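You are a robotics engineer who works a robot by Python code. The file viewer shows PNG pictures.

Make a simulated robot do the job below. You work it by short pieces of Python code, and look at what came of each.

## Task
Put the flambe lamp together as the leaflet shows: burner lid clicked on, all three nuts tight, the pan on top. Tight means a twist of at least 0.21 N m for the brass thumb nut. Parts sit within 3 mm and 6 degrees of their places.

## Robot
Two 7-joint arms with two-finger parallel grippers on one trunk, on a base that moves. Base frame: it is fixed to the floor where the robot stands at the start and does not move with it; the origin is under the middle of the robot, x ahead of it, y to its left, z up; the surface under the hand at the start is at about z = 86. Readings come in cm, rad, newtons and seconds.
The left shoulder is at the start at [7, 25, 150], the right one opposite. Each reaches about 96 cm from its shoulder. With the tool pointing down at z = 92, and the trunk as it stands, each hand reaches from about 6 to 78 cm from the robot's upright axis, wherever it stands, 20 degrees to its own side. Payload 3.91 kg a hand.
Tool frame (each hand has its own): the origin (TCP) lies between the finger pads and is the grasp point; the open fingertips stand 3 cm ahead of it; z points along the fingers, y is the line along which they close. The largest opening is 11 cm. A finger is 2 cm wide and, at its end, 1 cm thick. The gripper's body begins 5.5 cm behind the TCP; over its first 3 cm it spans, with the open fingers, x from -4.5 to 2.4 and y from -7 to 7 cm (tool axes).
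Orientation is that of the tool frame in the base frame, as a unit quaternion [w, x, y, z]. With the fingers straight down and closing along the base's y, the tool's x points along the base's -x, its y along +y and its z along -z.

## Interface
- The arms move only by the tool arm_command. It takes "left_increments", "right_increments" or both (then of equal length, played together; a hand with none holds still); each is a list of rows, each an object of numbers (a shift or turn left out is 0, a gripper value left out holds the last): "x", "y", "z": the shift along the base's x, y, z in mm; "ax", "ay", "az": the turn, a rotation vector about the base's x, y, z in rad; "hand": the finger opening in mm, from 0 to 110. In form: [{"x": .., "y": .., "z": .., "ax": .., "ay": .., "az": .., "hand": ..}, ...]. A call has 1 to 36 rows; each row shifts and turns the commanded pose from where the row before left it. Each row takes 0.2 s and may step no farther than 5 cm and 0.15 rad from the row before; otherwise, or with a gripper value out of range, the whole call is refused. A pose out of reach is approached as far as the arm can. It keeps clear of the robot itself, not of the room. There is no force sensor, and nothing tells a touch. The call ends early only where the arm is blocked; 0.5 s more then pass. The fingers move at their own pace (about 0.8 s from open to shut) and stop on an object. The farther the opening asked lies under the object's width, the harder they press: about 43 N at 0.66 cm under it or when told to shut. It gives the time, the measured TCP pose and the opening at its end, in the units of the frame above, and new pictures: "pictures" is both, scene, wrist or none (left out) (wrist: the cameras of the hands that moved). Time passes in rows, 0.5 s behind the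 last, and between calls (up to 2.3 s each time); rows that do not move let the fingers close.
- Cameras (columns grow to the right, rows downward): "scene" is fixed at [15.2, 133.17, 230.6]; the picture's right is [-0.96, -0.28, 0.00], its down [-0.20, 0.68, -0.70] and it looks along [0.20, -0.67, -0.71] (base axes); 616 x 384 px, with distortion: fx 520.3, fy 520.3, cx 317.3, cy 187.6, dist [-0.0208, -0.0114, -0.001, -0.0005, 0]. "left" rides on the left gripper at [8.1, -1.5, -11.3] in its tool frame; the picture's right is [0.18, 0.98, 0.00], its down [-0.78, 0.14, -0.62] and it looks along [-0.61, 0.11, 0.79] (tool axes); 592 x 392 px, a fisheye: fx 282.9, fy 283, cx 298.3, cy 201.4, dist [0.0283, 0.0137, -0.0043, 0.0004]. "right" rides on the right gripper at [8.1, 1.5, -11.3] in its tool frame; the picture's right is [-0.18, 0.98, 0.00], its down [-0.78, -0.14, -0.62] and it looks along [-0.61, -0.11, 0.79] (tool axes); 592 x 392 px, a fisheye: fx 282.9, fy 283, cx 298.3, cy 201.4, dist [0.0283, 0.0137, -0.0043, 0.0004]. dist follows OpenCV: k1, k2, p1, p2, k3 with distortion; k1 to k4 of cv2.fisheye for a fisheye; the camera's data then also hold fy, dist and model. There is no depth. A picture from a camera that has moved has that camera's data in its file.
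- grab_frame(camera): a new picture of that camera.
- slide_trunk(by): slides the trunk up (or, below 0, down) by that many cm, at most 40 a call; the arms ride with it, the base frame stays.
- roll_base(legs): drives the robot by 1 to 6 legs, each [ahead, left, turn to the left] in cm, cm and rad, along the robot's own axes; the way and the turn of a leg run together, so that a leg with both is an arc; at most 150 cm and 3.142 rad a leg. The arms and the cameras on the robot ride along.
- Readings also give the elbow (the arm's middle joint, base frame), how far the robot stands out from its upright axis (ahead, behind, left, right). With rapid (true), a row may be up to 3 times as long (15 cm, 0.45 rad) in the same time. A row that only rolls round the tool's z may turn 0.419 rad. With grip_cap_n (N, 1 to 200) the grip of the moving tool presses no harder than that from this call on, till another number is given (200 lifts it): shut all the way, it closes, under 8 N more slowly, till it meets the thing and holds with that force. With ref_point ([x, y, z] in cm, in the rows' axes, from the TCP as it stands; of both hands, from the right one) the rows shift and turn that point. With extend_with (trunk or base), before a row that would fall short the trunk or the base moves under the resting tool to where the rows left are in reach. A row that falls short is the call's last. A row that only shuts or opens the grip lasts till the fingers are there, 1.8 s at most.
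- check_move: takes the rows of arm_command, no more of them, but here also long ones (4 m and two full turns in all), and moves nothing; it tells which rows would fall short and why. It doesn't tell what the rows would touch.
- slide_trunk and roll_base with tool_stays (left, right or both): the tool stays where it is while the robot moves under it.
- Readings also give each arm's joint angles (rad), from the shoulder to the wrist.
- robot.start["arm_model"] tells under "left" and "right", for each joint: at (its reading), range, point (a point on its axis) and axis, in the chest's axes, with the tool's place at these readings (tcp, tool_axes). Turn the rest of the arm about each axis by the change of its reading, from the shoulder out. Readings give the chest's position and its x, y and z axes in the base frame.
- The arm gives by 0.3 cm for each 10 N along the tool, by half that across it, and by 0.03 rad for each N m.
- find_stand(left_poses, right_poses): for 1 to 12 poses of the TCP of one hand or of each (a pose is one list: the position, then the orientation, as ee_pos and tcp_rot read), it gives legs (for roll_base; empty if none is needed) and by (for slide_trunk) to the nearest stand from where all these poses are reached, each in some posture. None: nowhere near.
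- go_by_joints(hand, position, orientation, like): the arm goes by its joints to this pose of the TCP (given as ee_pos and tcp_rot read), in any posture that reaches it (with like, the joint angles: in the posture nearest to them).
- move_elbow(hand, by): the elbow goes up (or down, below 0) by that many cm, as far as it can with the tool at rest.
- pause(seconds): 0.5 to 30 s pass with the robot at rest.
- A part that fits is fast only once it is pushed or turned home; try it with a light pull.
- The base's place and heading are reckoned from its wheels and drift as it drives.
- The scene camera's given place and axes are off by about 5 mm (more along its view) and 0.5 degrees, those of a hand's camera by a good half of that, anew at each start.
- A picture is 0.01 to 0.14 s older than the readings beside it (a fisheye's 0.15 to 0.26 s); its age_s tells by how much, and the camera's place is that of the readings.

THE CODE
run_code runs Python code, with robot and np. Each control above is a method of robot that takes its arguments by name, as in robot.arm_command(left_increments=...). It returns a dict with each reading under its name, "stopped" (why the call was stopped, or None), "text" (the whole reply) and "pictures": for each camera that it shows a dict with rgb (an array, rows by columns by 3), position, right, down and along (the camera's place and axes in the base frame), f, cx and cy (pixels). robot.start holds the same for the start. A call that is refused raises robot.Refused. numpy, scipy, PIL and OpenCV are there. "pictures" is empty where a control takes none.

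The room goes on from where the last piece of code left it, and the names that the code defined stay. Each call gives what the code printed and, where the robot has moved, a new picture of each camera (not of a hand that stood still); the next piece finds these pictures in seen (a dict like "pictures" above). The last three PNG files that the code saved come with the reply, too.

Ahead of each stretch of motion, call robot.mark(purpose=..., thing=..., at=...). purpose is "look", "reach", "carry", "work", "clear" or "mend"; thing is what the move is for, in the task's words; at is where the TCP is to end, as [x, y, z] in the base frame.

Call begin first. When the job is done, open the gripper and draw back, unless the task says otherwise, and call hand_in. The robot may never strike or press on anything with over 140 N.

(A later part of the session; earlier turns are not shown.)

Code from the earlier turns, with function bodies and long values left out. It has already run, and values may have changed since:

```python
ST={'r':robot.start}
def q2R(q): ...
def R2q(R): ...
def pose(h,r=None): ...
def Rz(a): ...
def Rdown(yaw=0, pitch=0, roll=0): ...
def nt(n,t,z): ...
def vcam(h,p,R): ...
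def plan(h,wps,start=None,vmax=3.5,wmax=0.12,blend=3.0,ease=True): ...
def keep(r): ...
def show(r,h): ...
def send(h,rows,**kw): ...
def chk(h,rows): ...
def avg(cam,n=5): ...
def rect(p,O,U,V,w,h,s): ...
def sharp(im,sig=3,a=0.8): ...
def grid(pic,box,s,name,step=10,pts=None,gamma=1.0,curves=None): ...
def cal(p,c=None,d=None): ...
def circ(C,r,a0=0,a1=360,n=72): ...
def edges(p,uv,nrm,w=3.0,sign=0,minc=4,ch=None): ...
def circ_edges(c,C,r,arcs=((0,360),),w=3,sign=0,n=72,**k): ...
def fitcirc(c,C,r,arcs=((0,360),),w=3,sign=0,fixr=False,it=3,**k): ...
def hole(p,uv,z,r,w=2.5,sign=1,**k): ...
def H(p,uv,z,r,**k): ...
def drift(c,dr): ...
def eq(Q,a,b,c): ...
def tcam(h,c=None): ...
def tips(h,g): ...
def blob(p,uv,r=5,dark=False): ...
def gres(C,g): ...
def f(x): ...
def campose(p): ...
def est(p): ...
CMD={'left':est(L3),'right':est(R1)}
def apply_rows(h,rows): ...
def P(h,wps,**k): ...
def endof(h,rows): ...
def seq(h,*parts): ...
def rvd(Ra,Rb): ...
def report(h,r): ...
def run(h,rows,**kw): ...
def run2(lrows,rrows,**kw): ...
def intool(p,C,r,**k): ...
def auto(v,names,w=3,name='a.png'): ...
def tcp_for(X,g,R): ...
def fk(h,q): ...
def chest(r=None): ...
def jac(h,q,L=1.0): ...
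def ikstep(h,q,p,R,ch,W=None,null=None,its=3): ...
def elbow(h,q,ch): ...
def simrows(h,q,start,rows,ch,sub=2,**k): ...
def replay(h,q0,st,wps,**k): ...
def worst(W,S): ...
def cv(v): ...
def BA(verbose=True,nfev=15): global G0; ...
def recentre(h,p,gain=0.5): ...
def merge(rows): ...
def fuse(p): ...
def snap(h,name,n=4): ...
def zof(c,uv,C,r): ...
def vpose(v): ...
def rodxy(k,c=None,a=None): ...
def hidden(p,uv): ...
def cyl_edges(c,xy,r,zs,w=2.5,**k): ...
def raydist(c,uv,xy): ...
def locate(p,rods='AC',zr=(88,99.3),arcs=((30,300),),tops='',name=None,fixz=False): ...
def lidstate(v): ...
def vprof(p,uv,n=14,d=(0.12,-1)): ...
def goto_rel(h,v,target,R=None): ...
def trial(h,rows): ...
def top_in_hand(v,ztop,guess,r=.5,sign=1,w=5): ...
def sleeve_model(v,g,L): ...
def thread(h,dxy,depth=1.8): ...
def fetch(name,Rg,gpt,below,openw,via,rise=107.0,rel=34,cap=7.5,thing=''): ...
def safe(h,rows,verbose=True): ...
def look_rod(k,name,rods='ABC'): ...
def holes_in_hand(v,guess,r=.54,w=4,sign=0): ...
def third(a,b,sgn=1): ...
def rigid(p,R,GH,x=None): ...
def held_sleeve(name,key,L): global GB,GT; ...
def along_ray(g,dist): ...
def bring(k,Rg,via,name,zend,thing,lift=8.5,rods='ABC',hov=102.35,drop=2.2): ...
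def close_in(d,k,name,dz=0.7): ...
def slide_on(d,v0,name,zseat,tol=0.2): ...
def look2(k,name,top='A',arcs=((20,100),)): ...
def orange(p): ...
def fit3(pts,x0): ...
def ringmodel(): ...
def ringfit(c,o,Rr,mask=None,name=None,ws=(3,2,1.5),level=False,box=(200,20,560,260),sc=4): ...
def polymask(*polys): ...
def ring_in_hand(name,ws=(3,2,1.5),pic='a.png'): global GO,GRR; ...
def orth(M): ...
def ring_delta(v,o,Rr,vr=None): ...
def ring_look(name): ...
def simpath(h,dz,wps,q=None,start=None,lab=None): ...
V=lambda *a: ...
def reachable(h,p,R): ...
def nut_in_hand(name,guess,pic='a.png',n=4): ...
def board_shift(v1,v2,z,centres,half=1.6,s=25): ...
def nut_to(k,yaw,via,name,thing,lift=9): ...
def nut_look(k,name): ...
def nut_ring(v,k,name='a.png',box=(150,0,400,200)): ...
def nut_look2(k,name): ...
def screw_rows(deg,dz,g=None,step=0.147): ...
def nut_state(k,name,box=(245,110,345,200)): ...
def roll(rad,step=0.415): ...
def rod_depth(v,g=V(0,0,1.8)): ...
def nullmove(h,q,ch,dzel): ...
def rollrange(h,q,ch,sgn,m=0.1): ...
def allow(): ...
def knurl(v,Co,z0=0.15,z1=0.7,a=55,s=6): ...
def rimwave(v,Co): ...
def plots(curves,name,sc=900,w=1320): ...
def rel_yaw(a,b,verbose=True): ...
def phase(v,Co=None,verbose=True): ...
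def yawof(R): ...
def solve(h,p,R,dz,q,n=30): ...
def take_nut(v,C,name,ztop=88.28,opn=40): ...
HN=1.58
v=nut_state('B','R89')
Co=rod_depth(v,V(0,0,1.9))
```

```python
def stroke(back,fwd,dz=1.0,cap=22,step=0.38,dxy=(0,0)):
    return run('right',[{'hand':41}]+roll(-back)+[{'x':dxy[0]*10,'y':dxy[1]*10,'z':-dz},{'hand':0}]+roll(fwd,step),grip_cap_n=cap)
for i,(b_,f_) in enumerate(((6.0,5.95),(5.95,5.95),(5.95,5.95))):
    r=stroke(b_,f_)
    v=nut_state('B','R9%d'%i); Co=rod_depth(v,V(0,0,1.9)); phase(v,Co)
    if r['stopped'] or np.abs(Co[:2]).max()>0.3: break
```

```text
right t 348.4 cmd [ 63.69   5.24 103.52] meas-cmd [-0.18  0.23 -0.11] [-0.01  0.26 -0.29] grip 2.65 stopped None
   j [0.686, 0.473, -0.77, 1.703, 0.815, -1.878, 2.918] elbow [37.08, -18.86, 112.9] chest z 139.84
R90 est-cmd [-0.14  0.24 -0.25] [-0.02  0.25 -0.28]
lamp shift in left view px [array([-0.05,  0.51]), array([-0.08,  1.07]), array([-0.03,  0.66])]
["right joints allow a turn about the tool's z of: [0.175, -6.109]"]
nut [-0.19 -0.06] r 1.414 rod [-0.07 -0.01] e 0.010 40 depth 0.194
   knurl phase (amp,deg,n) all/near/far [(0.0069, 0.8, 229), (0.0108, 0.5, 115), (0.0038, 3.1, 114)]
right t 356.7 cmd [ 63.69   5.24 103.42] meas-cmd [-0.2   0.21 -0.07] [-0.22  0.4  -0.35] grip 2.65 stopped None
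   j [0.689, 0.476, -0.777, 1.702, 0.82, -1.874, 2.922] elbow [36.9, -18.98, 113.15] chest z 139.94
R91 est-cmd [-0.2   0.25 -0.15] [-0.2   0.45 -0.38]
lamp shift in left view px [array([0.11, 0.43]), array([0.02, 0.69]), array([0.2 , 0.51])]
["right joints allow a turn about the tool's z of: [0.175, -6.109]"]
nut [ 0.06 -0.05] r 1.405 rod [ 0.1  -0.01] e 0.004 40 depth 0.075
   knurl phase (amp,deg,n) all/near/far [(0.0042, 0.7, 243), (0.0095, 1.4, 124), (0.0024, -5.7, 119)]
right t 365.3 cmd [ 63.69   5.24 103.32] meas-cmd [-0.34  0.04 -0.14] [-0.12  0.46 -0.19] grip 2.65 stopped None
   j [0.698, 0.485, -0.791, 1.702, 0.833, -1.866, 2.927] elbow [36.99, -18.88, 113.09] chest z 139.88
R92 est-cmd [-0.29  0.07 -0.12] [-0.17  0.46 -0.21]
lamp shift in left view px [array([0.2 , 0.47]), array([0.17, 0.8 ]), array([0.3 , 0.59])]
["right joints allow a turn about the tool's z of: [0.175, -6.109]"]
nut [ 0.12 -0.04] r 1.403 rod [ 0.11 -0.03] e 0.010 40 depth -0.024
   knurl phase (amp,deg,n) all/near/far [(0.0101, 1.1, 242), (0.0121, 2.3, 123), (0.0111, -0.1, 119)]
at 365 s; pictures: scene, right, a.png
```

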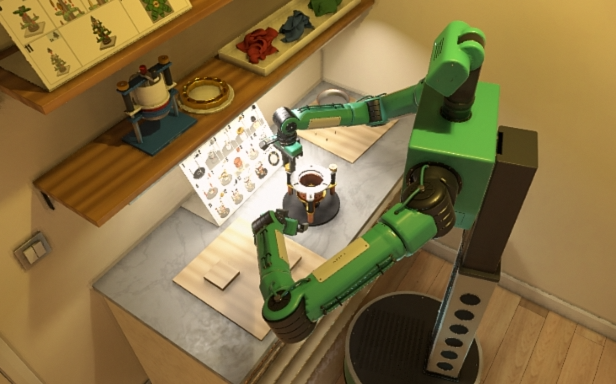

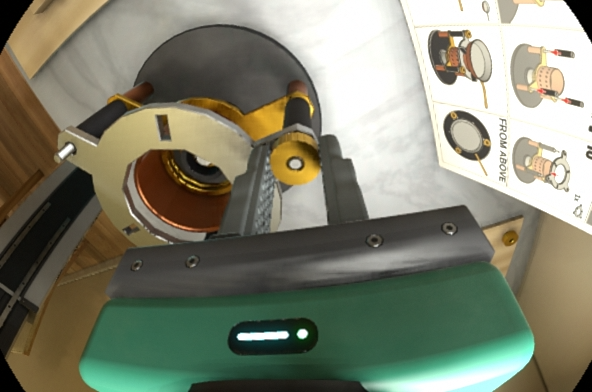

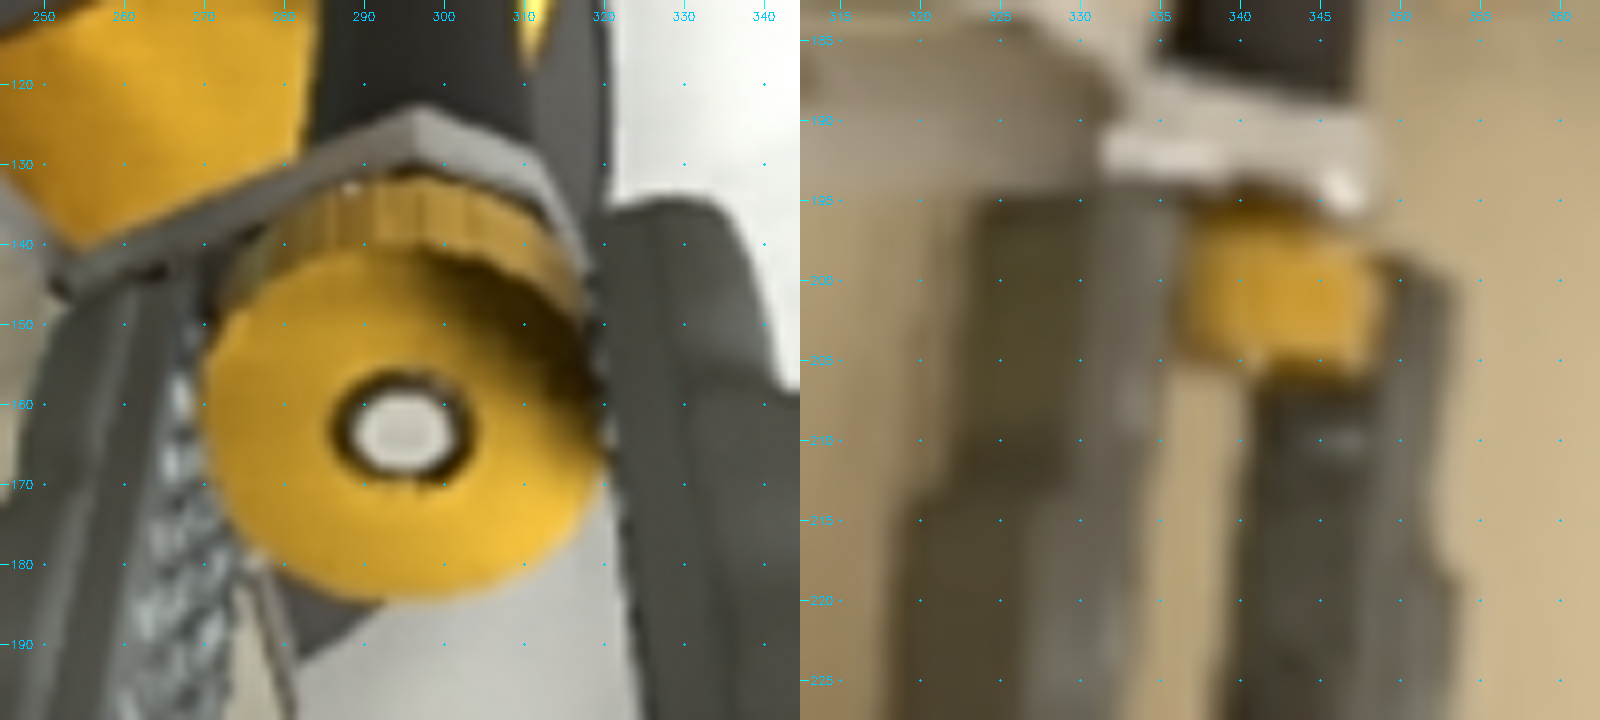

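```python
r=stroke(np.radians(315),np.radians(250),dz=0.0,cap=43,step=0.3)
v=nut_state('B','R93'); Co=rod_depth(v,V(0,0,1.9)); phase(v,Co)
```

```text
right t 373.0 cmd [ 63.69   5.24 103.32] meas-cmd [-0.12  0.13  0.13] [-0.3   0.16  0.96] grip 2.66 stopped None
   j [0.84, 0.578, -1.011, 1.703, 0.984, -1.737, 1.881] elbow [38.99, -22.28, 117.81] chest z 139.96
R93 est-cmd [-0.18  0.1   0.06] [-0.33  0.19  0.88]
lamp shift in left view px [array([0.24, 0.43]), array([0.23, 0.78]), array([0.36, 0.59])]
["right joints allow a turn about the tool's z of: [1.396, -5.061]"]
nut [ 0.12 -0.02] r 1.395 rod [ 0.04 -0.02] e 0.005 40 depth -0.127
   knurl phase (amp,deg,n) all/near/far [(0.0124, -4.1, 206), (0.0125, -4.1, 127), (0.01, -4.5, 79)]
at 373 s; pictures: scene, right, a.png
```

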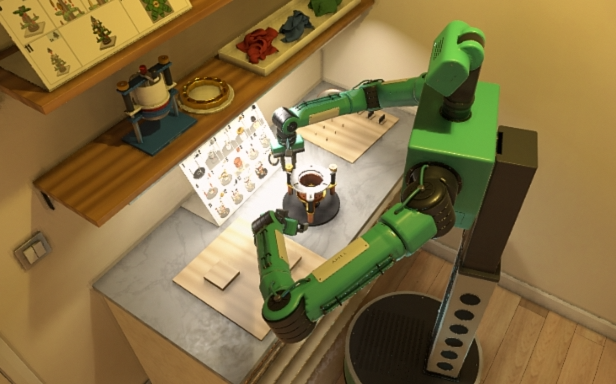

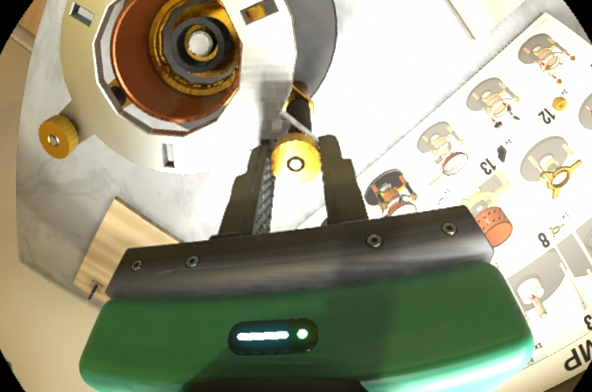

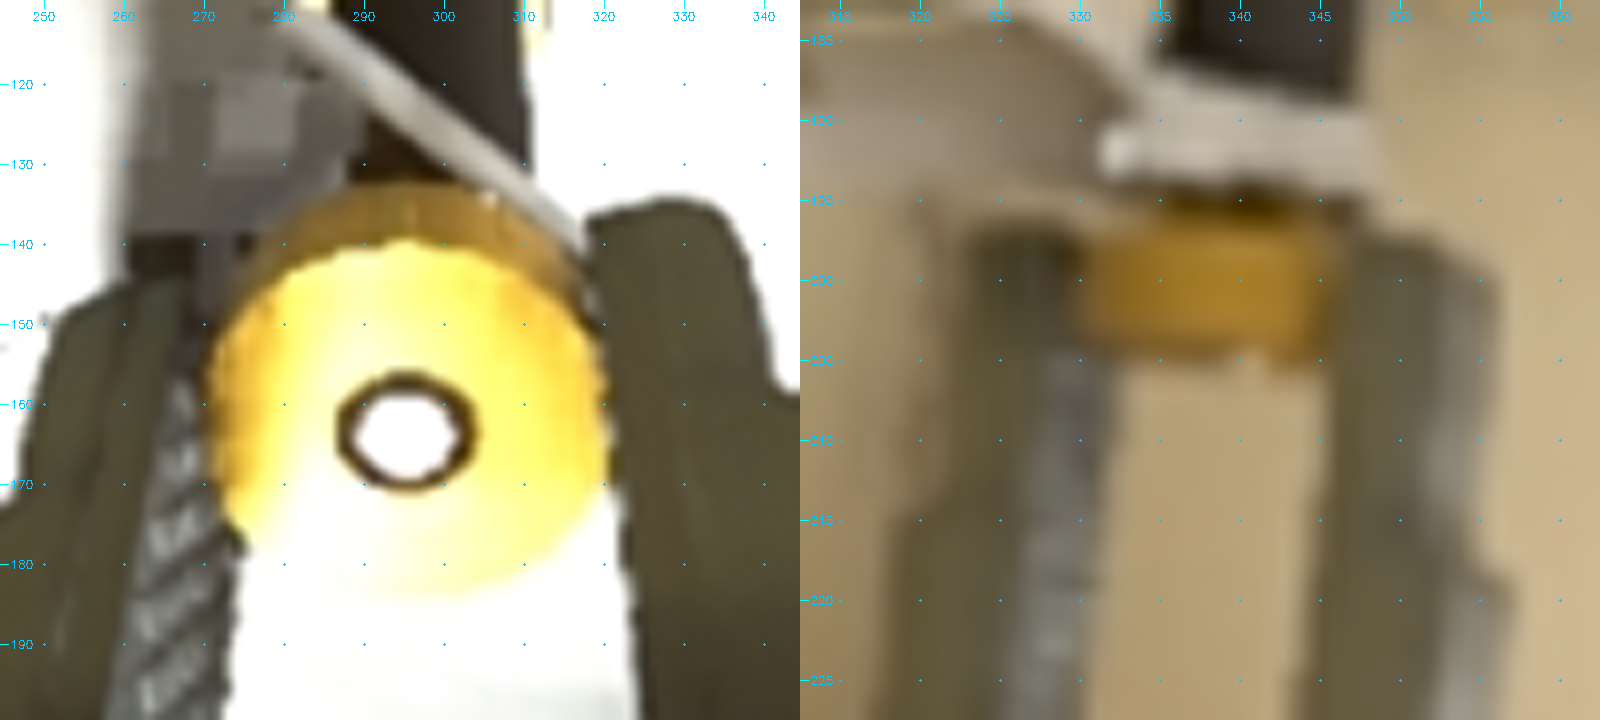

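```python
run('right',roll(np.radians(20),0.12))
v=nut_state('B','R94'); Co=rod_depth(v,V(0,0,1.9)); phase(v,Co)
```

```text
right t 374.0 cmd [ 63.69   5.24 103.32] meas-cmd [-0.14  0.12  0.12] [-0.43  0.2   0.14] grip 2.66 stopped None
   j [0.794, 0.553, -0.944, 1.703, 0.937, -1.777, 2.217] elbow [38.76, -21.78, 116.15] chest z 139.96
R94 est-cmd [-0.15  0.13  0.03] [-0.44  0.16  0.1 ]
lamp shift in left view px [array([0.14, 0.47]), array([0.03, 0.8 ]), array([0.18, 0.48])]
["right joints allow a turn about the tool's z of: [1.047, -5.411]"]
nut [ 0.15 -0.01] r 1.404 rod [ 0.1  -0.01] e 0.012 40 depth -0.089
   knurl phase (amp,deg,n) all/near/far [(0.0084, 5.1, 138), (0.009, 5.0, 127), (0, 0, 11)]
at 374 s; pictures: scene, right, a.png
```

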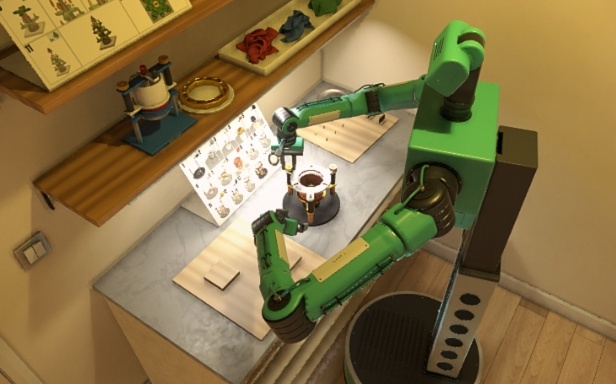

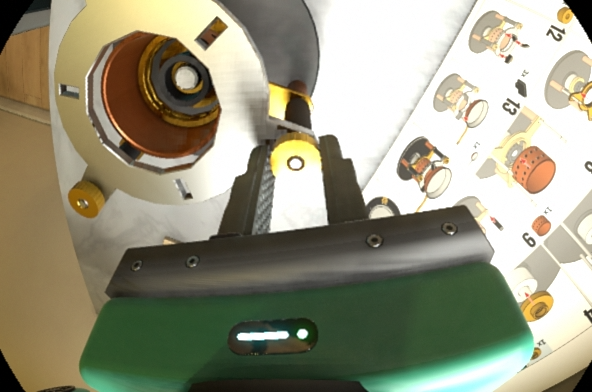

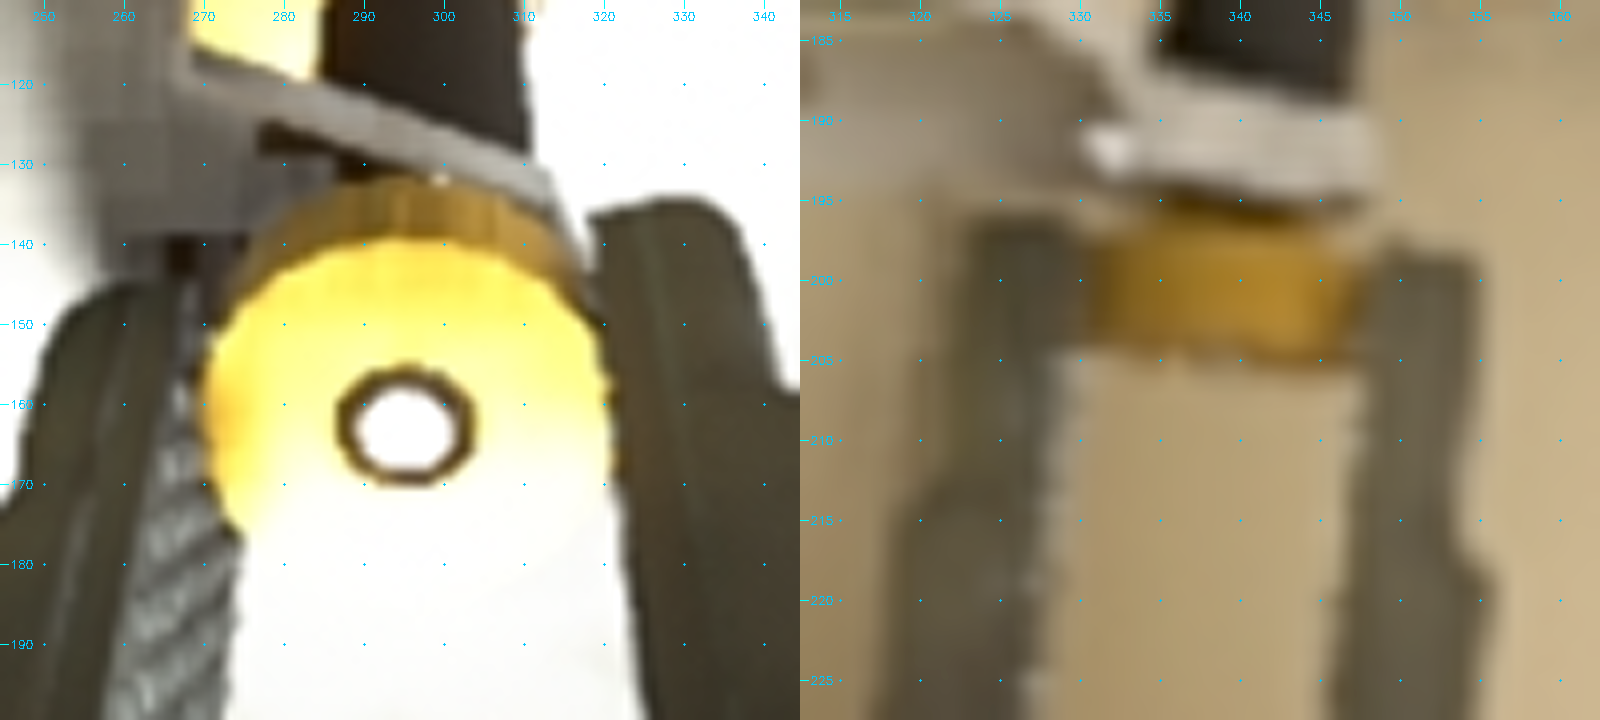

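```python
p0,R0_=CMD['right']; y0=(yawof(R0_)+180)%360-180; print(y0)
g2=V(76.2,-33.82,88.28)
wps=[(p0+[0,0,1.3],Rdown(y0+10)),(p0+[-0.3,-1.5,2.8],Rdown(y0+20)),(V(65,-13,102.5),Rdown(-35)),(np.r_[g2[:2]+[-1,1.5],96.5],Rdown(-16)),(np.r_[g2[:2],93.3],Rdown(-16))]
rows=seq('right',[{'hand':42}],(wps,dict(blend=3,wmax=0.14)))
simpath('right',0,[('',)+w for w in wps]+[('n2',np.r_[g2[:2],90.1],Rdown(-16))])
if safe('right',rows):
    robot.mark(purpose='reach',thing='third brass nut',at=[g2[0],g2[1],90.1]); run('right',rows); v=snap('right','R95'); c=cal(v)
    C,rr,E,e=fitcirc(c,g2,.46,w=4,sign=1); C2,r2,E2,e2=fitcirc(c,C,1.42,w=2.5,sign=0); print(C,rr,e,C2,r2,e2)
    grid(v,(200,60,400,200),6,'a.png',step=20,curves=[E,E2])
```

```text
-76.90988810283713
  n2     q [ 0.97  0.62 -0.98  0.49  1.15 -1.25  0.06] minmargin 0.45(j4) elbow t -11.3 z 122 shelf 13.8
rows 18 elbow t min -21.4 z 116..124 shelf 6.4 margin [1.94 0.96 1.59 0.46 1.7  0.23 0.79] every row is in reach
right t 378.9 cmd [ 76.2  -33.82  93.3 ] meas-cmd [-0.02  0.33  0.01] [-0.24 -0.08 -0.1 ] grip 4.21 stopped None
   j [1.002, 0.646, -0.958, 0.525, 1.134, -1.299, 0.082] elbow [41.19, -24.8, 123.47] chest z 139.89
R95 est-cmd [-0.04  0.31 -0.09] [-0.17 -0.07 -0.15]
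[ 76.09 -33.73  88.28] 0.4691517301451704 0.01858597093659206 [ 76.12 -33.74  88.28] 1.3995819382147396 0.010326716646559708
at 379 s; pictures: scene, right, a.png
```

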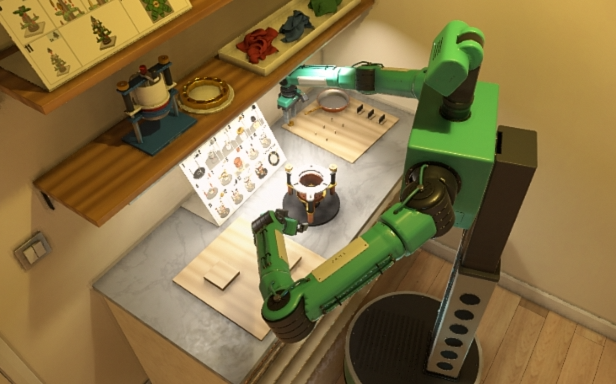

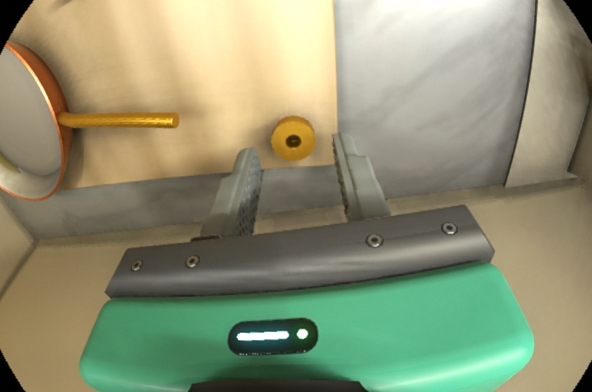

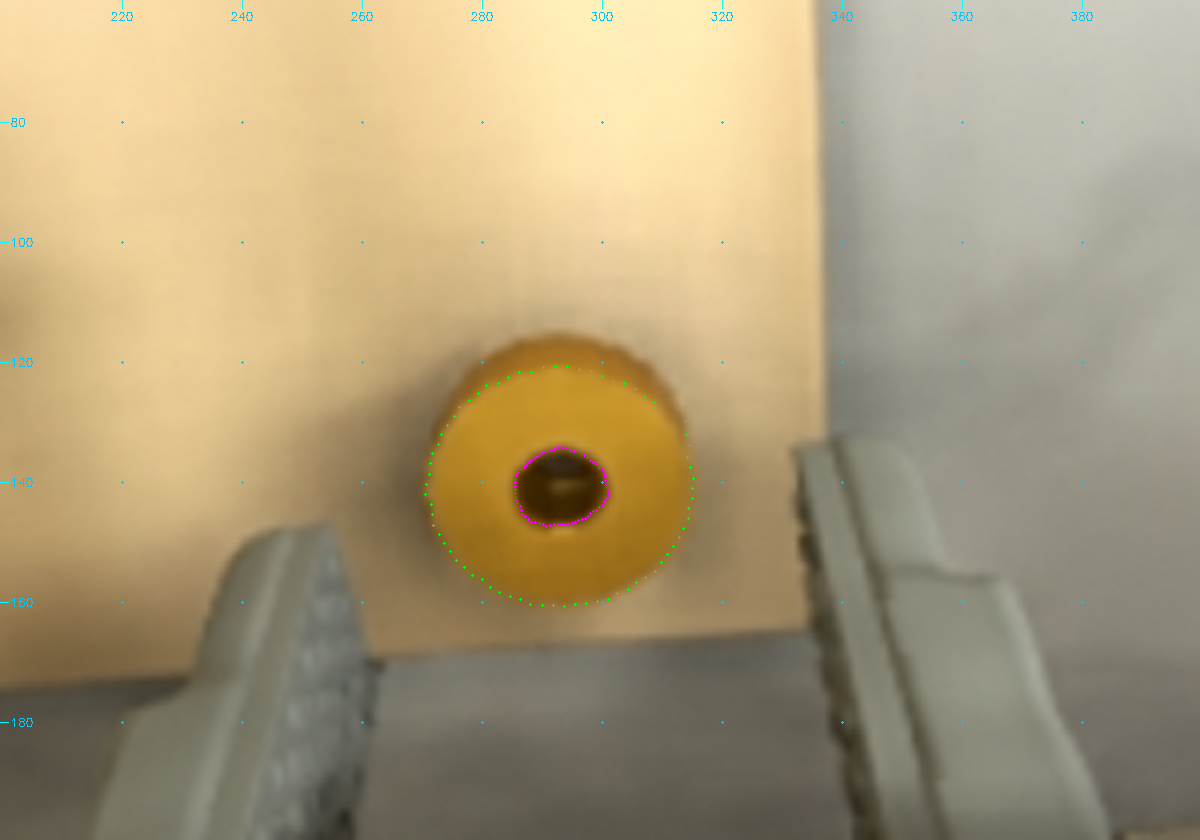

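```python
v,GN=take_nut(v,(C+C2)/2,'R96',opn=42)
p0,R0_=CMD['right']; Rg=Rdown(243); tg=tcp_for(np.r_[rodxy('A'),101.38+0.8],GN+[0,0,HN],Rg)
w1=[(p0+[-0.5,0.3,3.5],Rdown(-14)),(V(68,-27,96.5),Rdown(25)),(V(57,-17,97.5),Rdown(100))]
ch=chest(); q0=np.array(ST['r']['right_joint angles']); rows1=P('right',w1,blend=3,wmax=0.14); safe('right',rows1)
q=simrows('right',q0,(ch[0]+ch[1]@fk('right',q0)[0],CMD['right'][1]),rows1,ch)[-1]; ch2=(ch[0]+[0,0,10],ch[1]); st=(w1[-1][0]+[0,0,10],w1[-1][1])
w2=[(tg+[0,0,1.2],Rg),(tg,Rg),(tg-[0,0,2.2],Rg)]; rows2=plan('right',w2,start=st,wmax=0.14); qs=np.array(simrows('right',q,st,rows2,ch2)); print(qs.min(0),qs.max(0),qs[-1],elbow('right',qs[-1],ch2),rollrange('right',qs[-1],ch2,1)[:2])
```

```text
[-0.06 -0.22 -3.08]
right t 382.5 cmd [ 76.14 -34.04  90.22] meas-cmd [ 0.13  0.08 -0.14] [-0.1   0.13  0.13] grip 2.72 stopped None
   j [1.049, 0.52, -0.942, 0.229, 1.133, -1.21, -0.08] elbow [44.19, -20.09, 123.33] chest z 139.89
R96 est-cmd [ 0.13  0.07 -0.18] [-0.    0.15  0.18]
expected [0.23 0.19 1.76]
in hand [-0.07  0.02  1.76] 0.45937183369945644 0.02322000223863907 [-0.09 -0.01  1.76] 1.3957705948965877 0.008691746353450824
rows 17 elbow t min -27.7 z 123..126 shelf 12.3 margin [1.89 1.01 1.44 0.4  1.67 0.63 1.89] every row is in reach
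[ 0.75  0.48 -1.59  1.77  0.99 -1.46 -2.88] [ 1.01  1.09 -1.14  1.91  1.15 -1.34 -1.16] [ 0.98  0.48 -1.59  1.79  0.99 -1.41 -2.88] [ 43.02 -18.53 129.49] (6.349999999999985, array([ 0.06, -0.29, -0.23,  1.79, -0.29, -1.91,  2.27]))
at 383 s; pictures: scene, right, a.png
```

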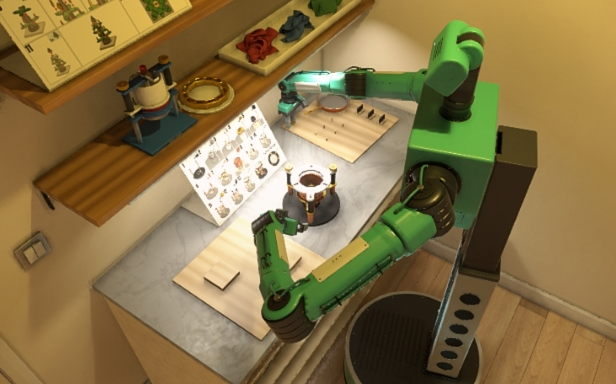

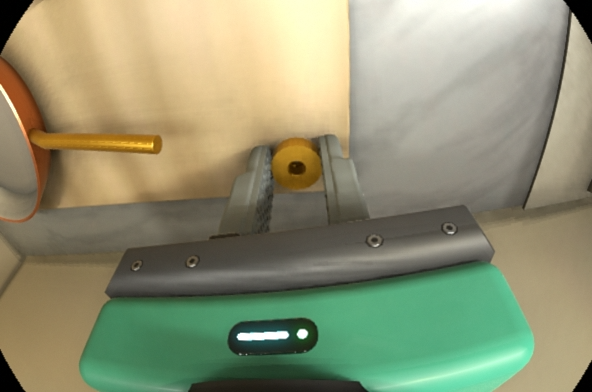

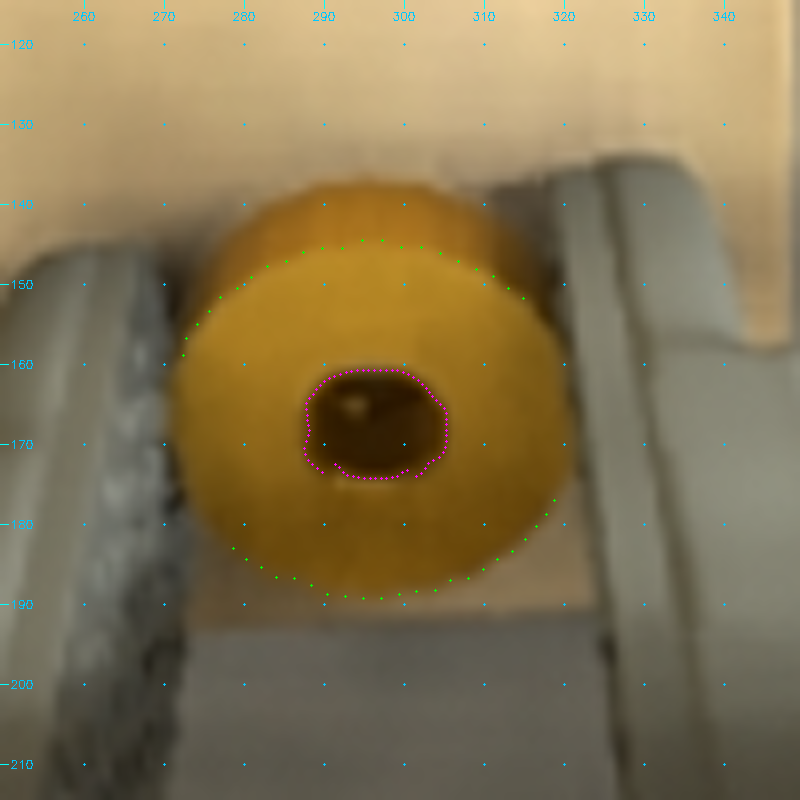

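```python
robot.mark(purpose='carry',thing='third brass nut onto the left rod',at=[tg[0],tg[1],103.5])
run('right',rows1)
r=keep(robot.slide_trunk(by=10,tool_stays='left')); CMD['right']=(CMD['right'][0]+[0,0,10],CMD['right'][1]); report('right',r); report('left',r)
if abs(pose('right',r)[0][2]-CMD['right'][0][2])<0.6:
    Rg=Rdown(241)
    rows=seq('right',([(V(53.5,8,107.3),Rdown(205)),(tg+[0,0,1.0],Rg)],dict(blend=3,wmax=0.14)),[{'z':-4},{'z':-4},{'z':-2}])
    if safe('right',rows): run('right',rows); v=nut_look2('A','R97')
```

```text
right t 387.1 cmd [ 57.  -17.   97.5] meas-cmd [-0.18 -0.04 -0.02] [ 0.34 -0.13 -0.02] grip 2.72 stopped None
   j [0.75, 1.108, -1.143, 1.773, 1.169, -1.321, -1.108] elbow [26.79, -37.08, 126.29] chest z 139.97
right t 389.3 cmd [ 57.  -17.  107.5] meas-cmd [ 0.   -0.05 -0.19] [ 0.32  0.03 -0.02] grip 2.72 stopped None
   j [0.763, 1.11, -1.162, 1.773, 1.171, -1.314, -1.105] elbow [26.83, -36.55, 136.48] chest z 149.93
left t 389.3 cmd [ 55.   33.  104.5] meas-cmd [0.1  0.12 0.1 ] [0.1  0.01 0.33] grip 11.01 stopped None
   j [1.007, 0.794, -1.684, 1.735, 1.787, -0.559, -1.037] elbow [37.68, 75.27, 134.04] chest z 149.93
rows 23 elbow t min -27.5 z 131..136 shelf 5.9 margin [1.92 0.89 0.97 0.59 1.7  0.55 0.19] every row is in reach
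right t 394.1 cmd [ 52.15  16.65 105.52] meas-cmd [0.01 0.08 0.01] [-0.12  0.2   0.08] grip 2.72 stopped None
   j [1.005, 0.49, -1.583, 1.838, 1.011, -1.443, -2.82] elbow [43.36, -18.89, 130.56] chest z 149.94
R97 est-cmd [-0.03  0.08 -0.08] [-0.15  0.14  0.11]
ring o [54.52  7.87 99.84] rot [ 0.    0.   -0.56] n 101 med 0.28
hole [52.17 16.72 99.84] bottom [ 52.08  16.64 102.1 ] delta [ 0.09  0.08 -2.27]
at 394 s; pictures: scene, right, a.png, b.png
```

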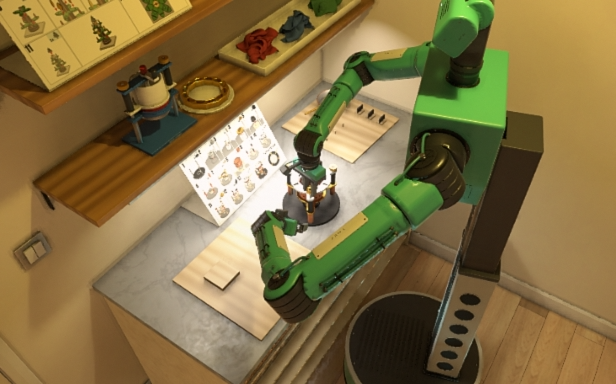

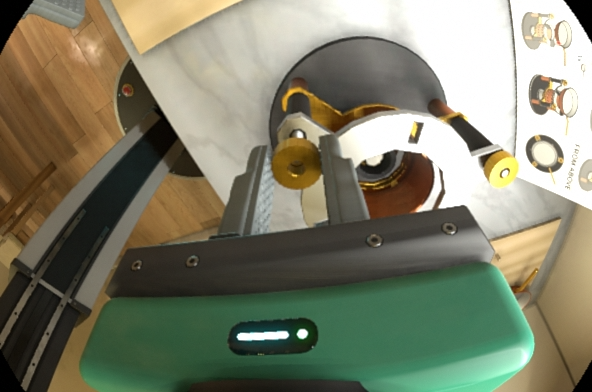

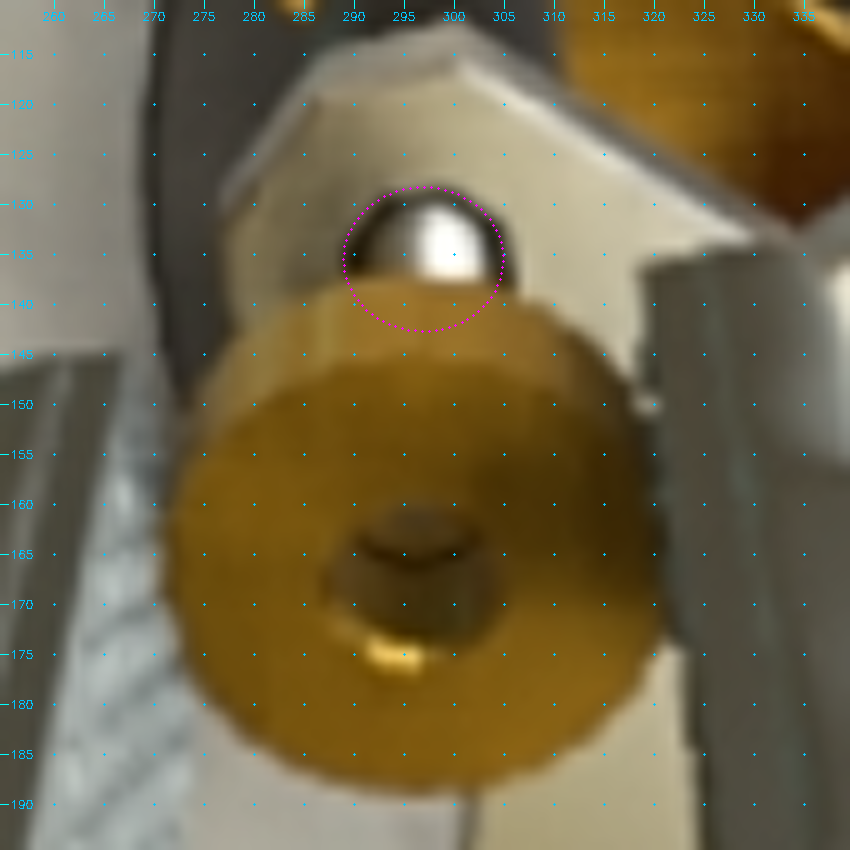

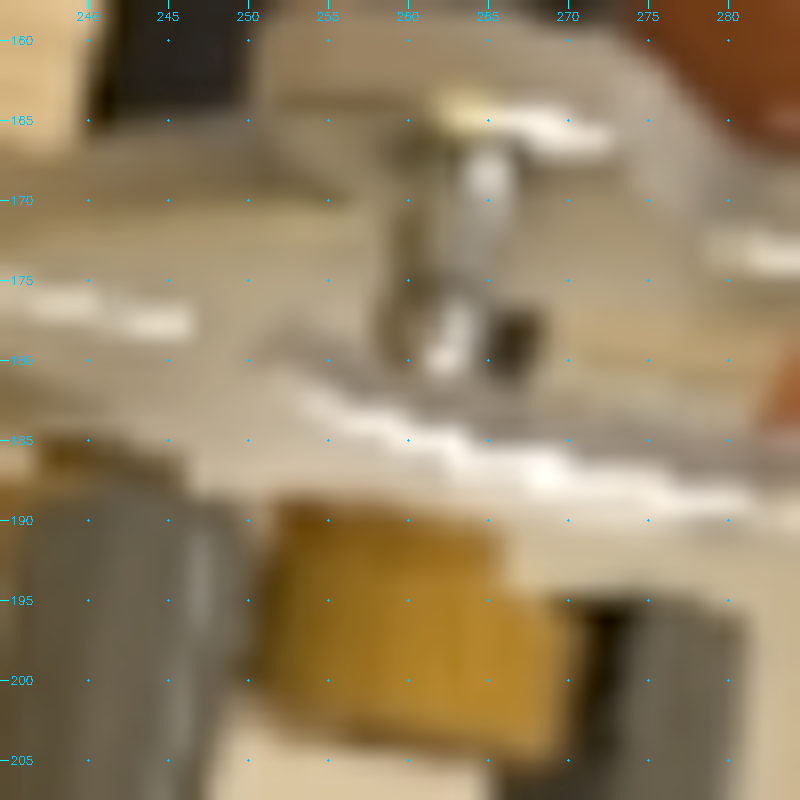

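```python
run('right',[{'x':1.25,'y':0.7,'z':-1.5},{'z':-2.5},{'z':-2}]); v=nut_look2('A','R98')
```

```text
right t 395.1 cmd [ 52.28  16.72 104.92] meas-cmd [ 0.04  0.05 -0.09] [-0.06  0.1   0.08] grip 2.72 stopped None
   j [0.998, 0.485, -1.588, 1.824, 1.004, -1.435, -2.826] elbow [43.42, -18.47, 130.21] chest z 149.94
R98 est-cmd [-0.    0.1  -0.08] [-0.07  0.14  0.12]
ring o [ 54.62   7.94 100.05] rot [ 0.    0.   -0.23] n 92 med 0.32
hole [ 52.22  16.78 100.05] bottom [ 52.23  16.74 101.5 ] delta [-0.01  0.05 -1.45]
at 395 s; pictures: scene, right, a.png, b.png
```

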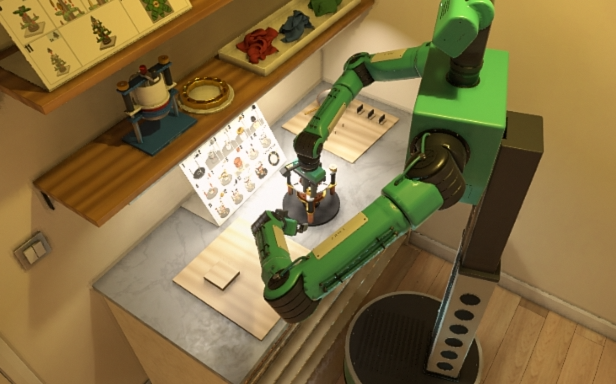

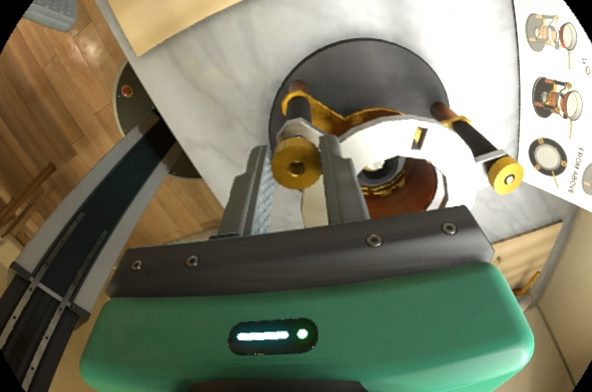

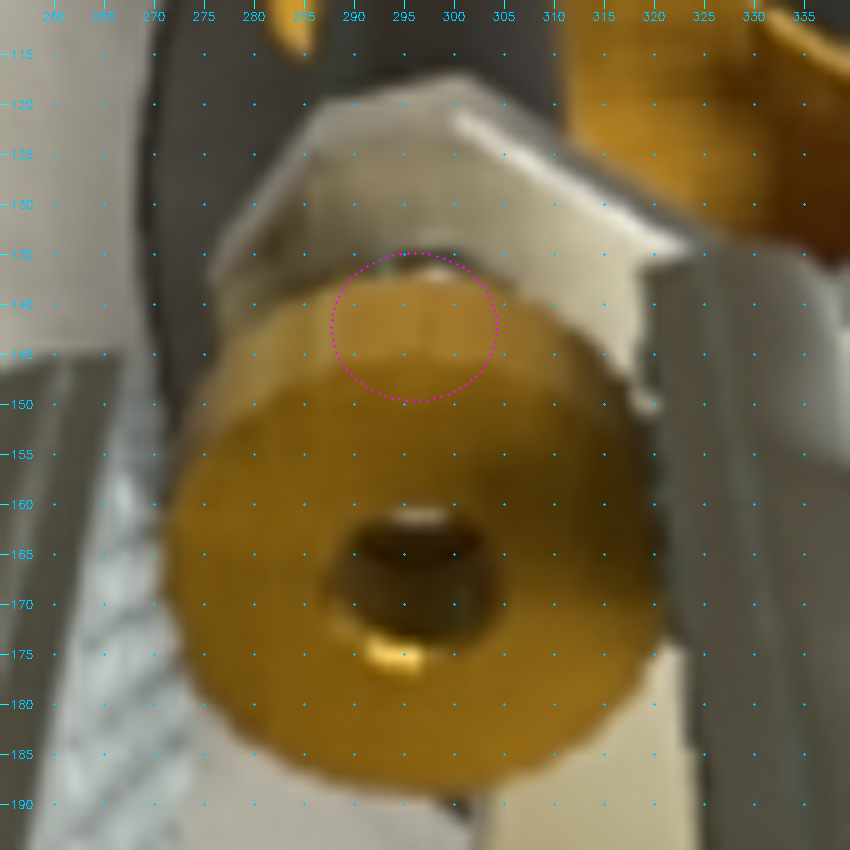

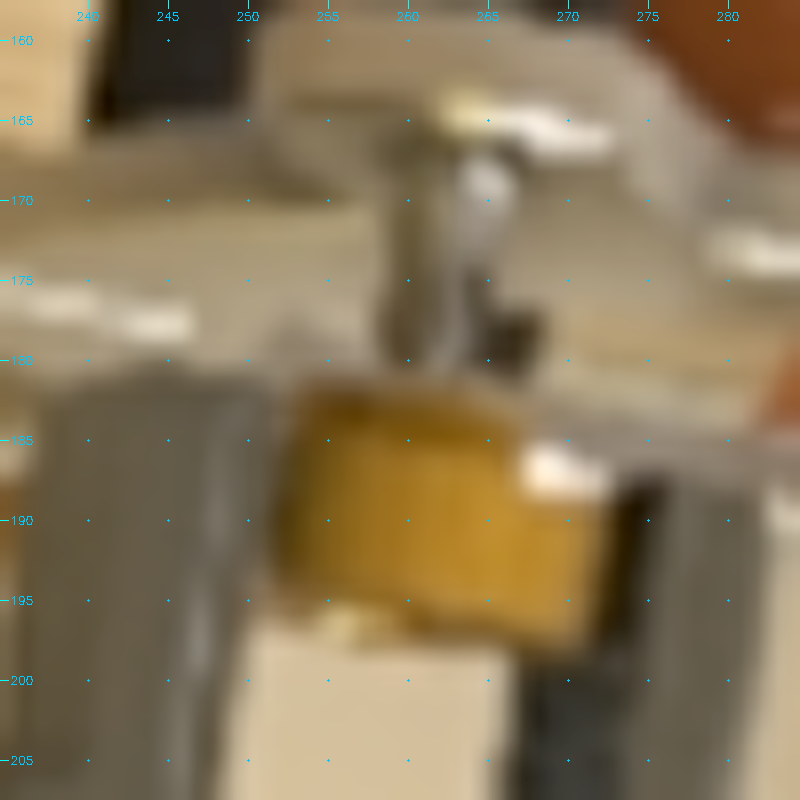

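```python
run('right',[{'x':0.5,'y':0.2,'z':-0.5},{'z':-2},{'z':-3},{'z':-3},{'z':-2.5},{'z':-1.5}])
v=nut_state('A','R99'); Co=rod_depth(v,V(0,0,1.8)); phase(v,Co)
```

```text
right t 396.6 cmd [ 52.33  16.74 103.67] meas-cmd [-0.11  0.05  0.05] [-0.12  0.2   0.08] grip 2.7 stopped None
   j [0.984, 0.48, -1.597, 1.799, 0.991, -1.415, -2.834] elbow [43.46, -18.53, 129.7] chest z 150.04
R99 est-cmd [-0.07  0.05 -0.01] [-0.17  0.22  0.13]
lamp shift in left view px [array([0.39, 0.6 ]), array([0.31, 1.24]), array([0.23, 0.9 ])]
["right joints allow a turn about the tool's z of: [5.934, -0.175]"]
nut [0.05 0.08] r 1.617 rod [0.1  0.02] e 0.009 40 depth 0.071
   knurl phase (amp,deg,n) all/near/far [(0.0035, -0.3, 59), (0, 0, 25), (0, 0, 34)]
at 397 s; pictures: scene, right, a.png
```

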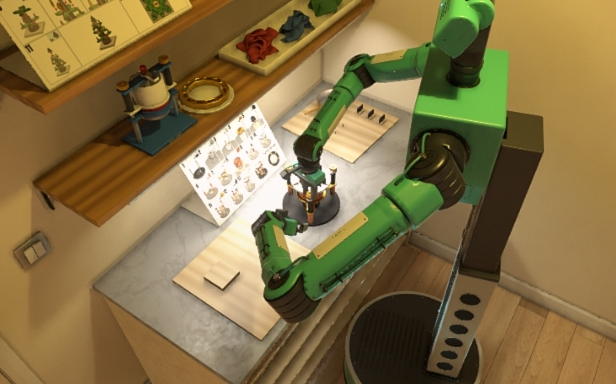

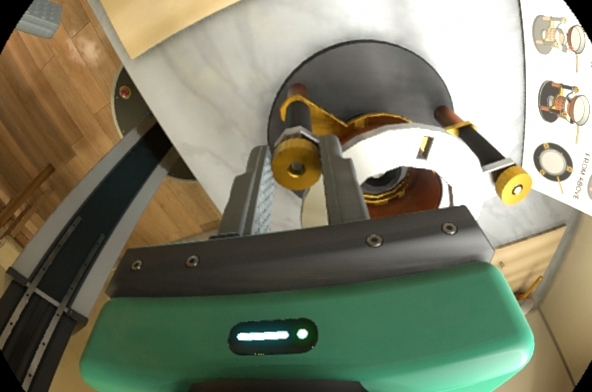

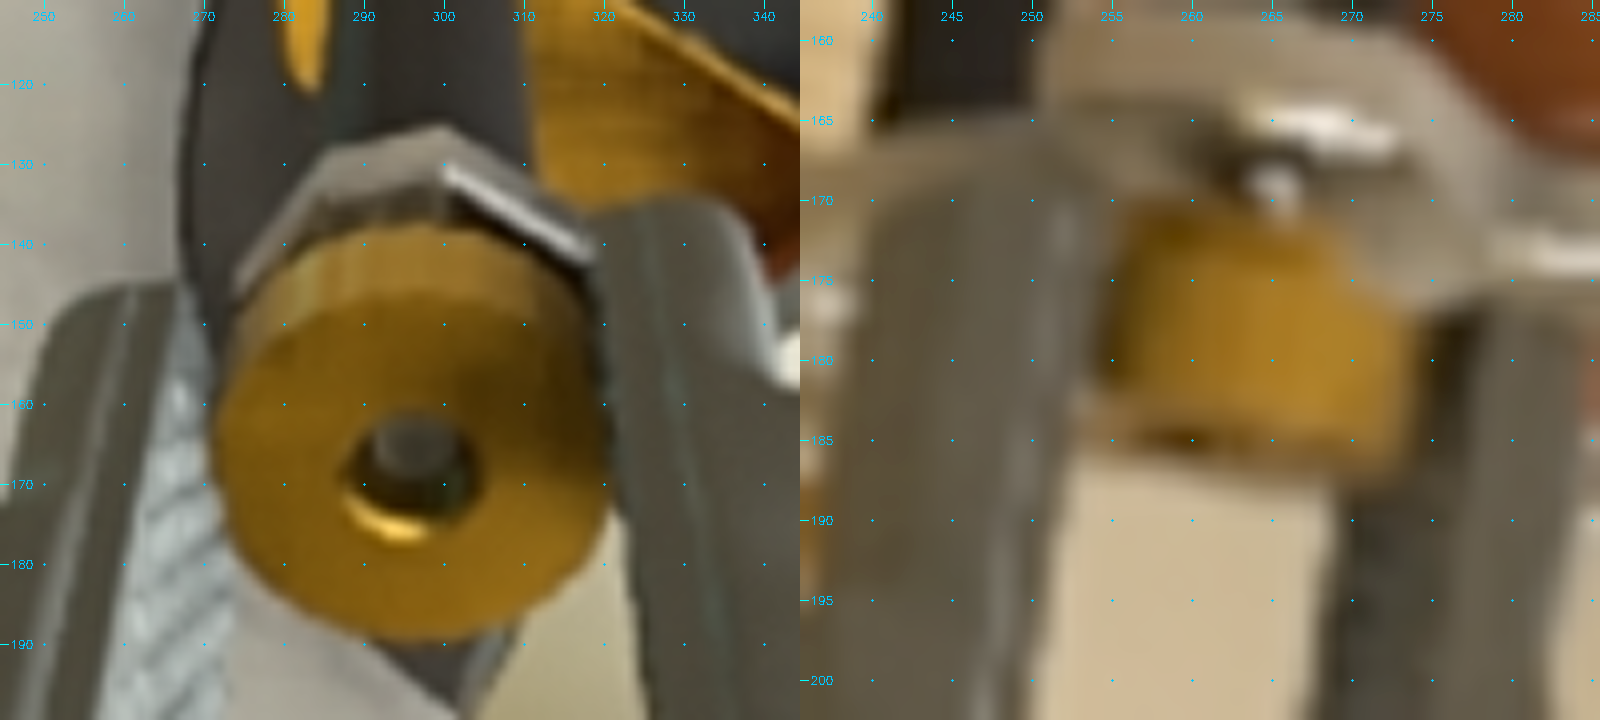

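```python
robot.mark(purpose='work',thing='third brass nut: turn it clockwise until tight',at=[52.2,16.7,103.3])
run('right',[{'z':-0.5,'hand':0}]+roll(5.85,0.36),grip_cap_n=22)
v=nut_state('A','R100'); Co=rod_depth(v,V(-0.15,0,1.8)); phase(v,Co)
```

```text
right t 400.6 cmd [ 52.33  16.74 103.62] meas-cmd [-0.14 -0.01 -0.01] [-0.31  0.5   0.21] grip 2.64 stopped None
   j [0.11, -0.143, -0.367, 1.798, -0.099, -1.958, 1.986] elbow [18.96, 4.74, 110.85] chest z 149.75
R100 est-cmd [-0.14 -0.02 -0.05] [-0.22  0.51  0.24]
lamp shift in left view px [array([0.46, 0.61]), array([0.26, 1.46]), array([0.04, 1.  ])]
["right joints allow a turn about the tool's z of: [0.0, -6.109]"]
nut [-0.15 -0.04] r 1.390 rod [0.03 0.02] e 0.006 40 depth 0.293
   knurl phase (amp,deg,n) all/near/far [(0.0114, -1.4, 198), (0.0164, -0.4, 76), (0.011, -2.1, 122)]
at 401 s; pictures: scene, right, a.png
```

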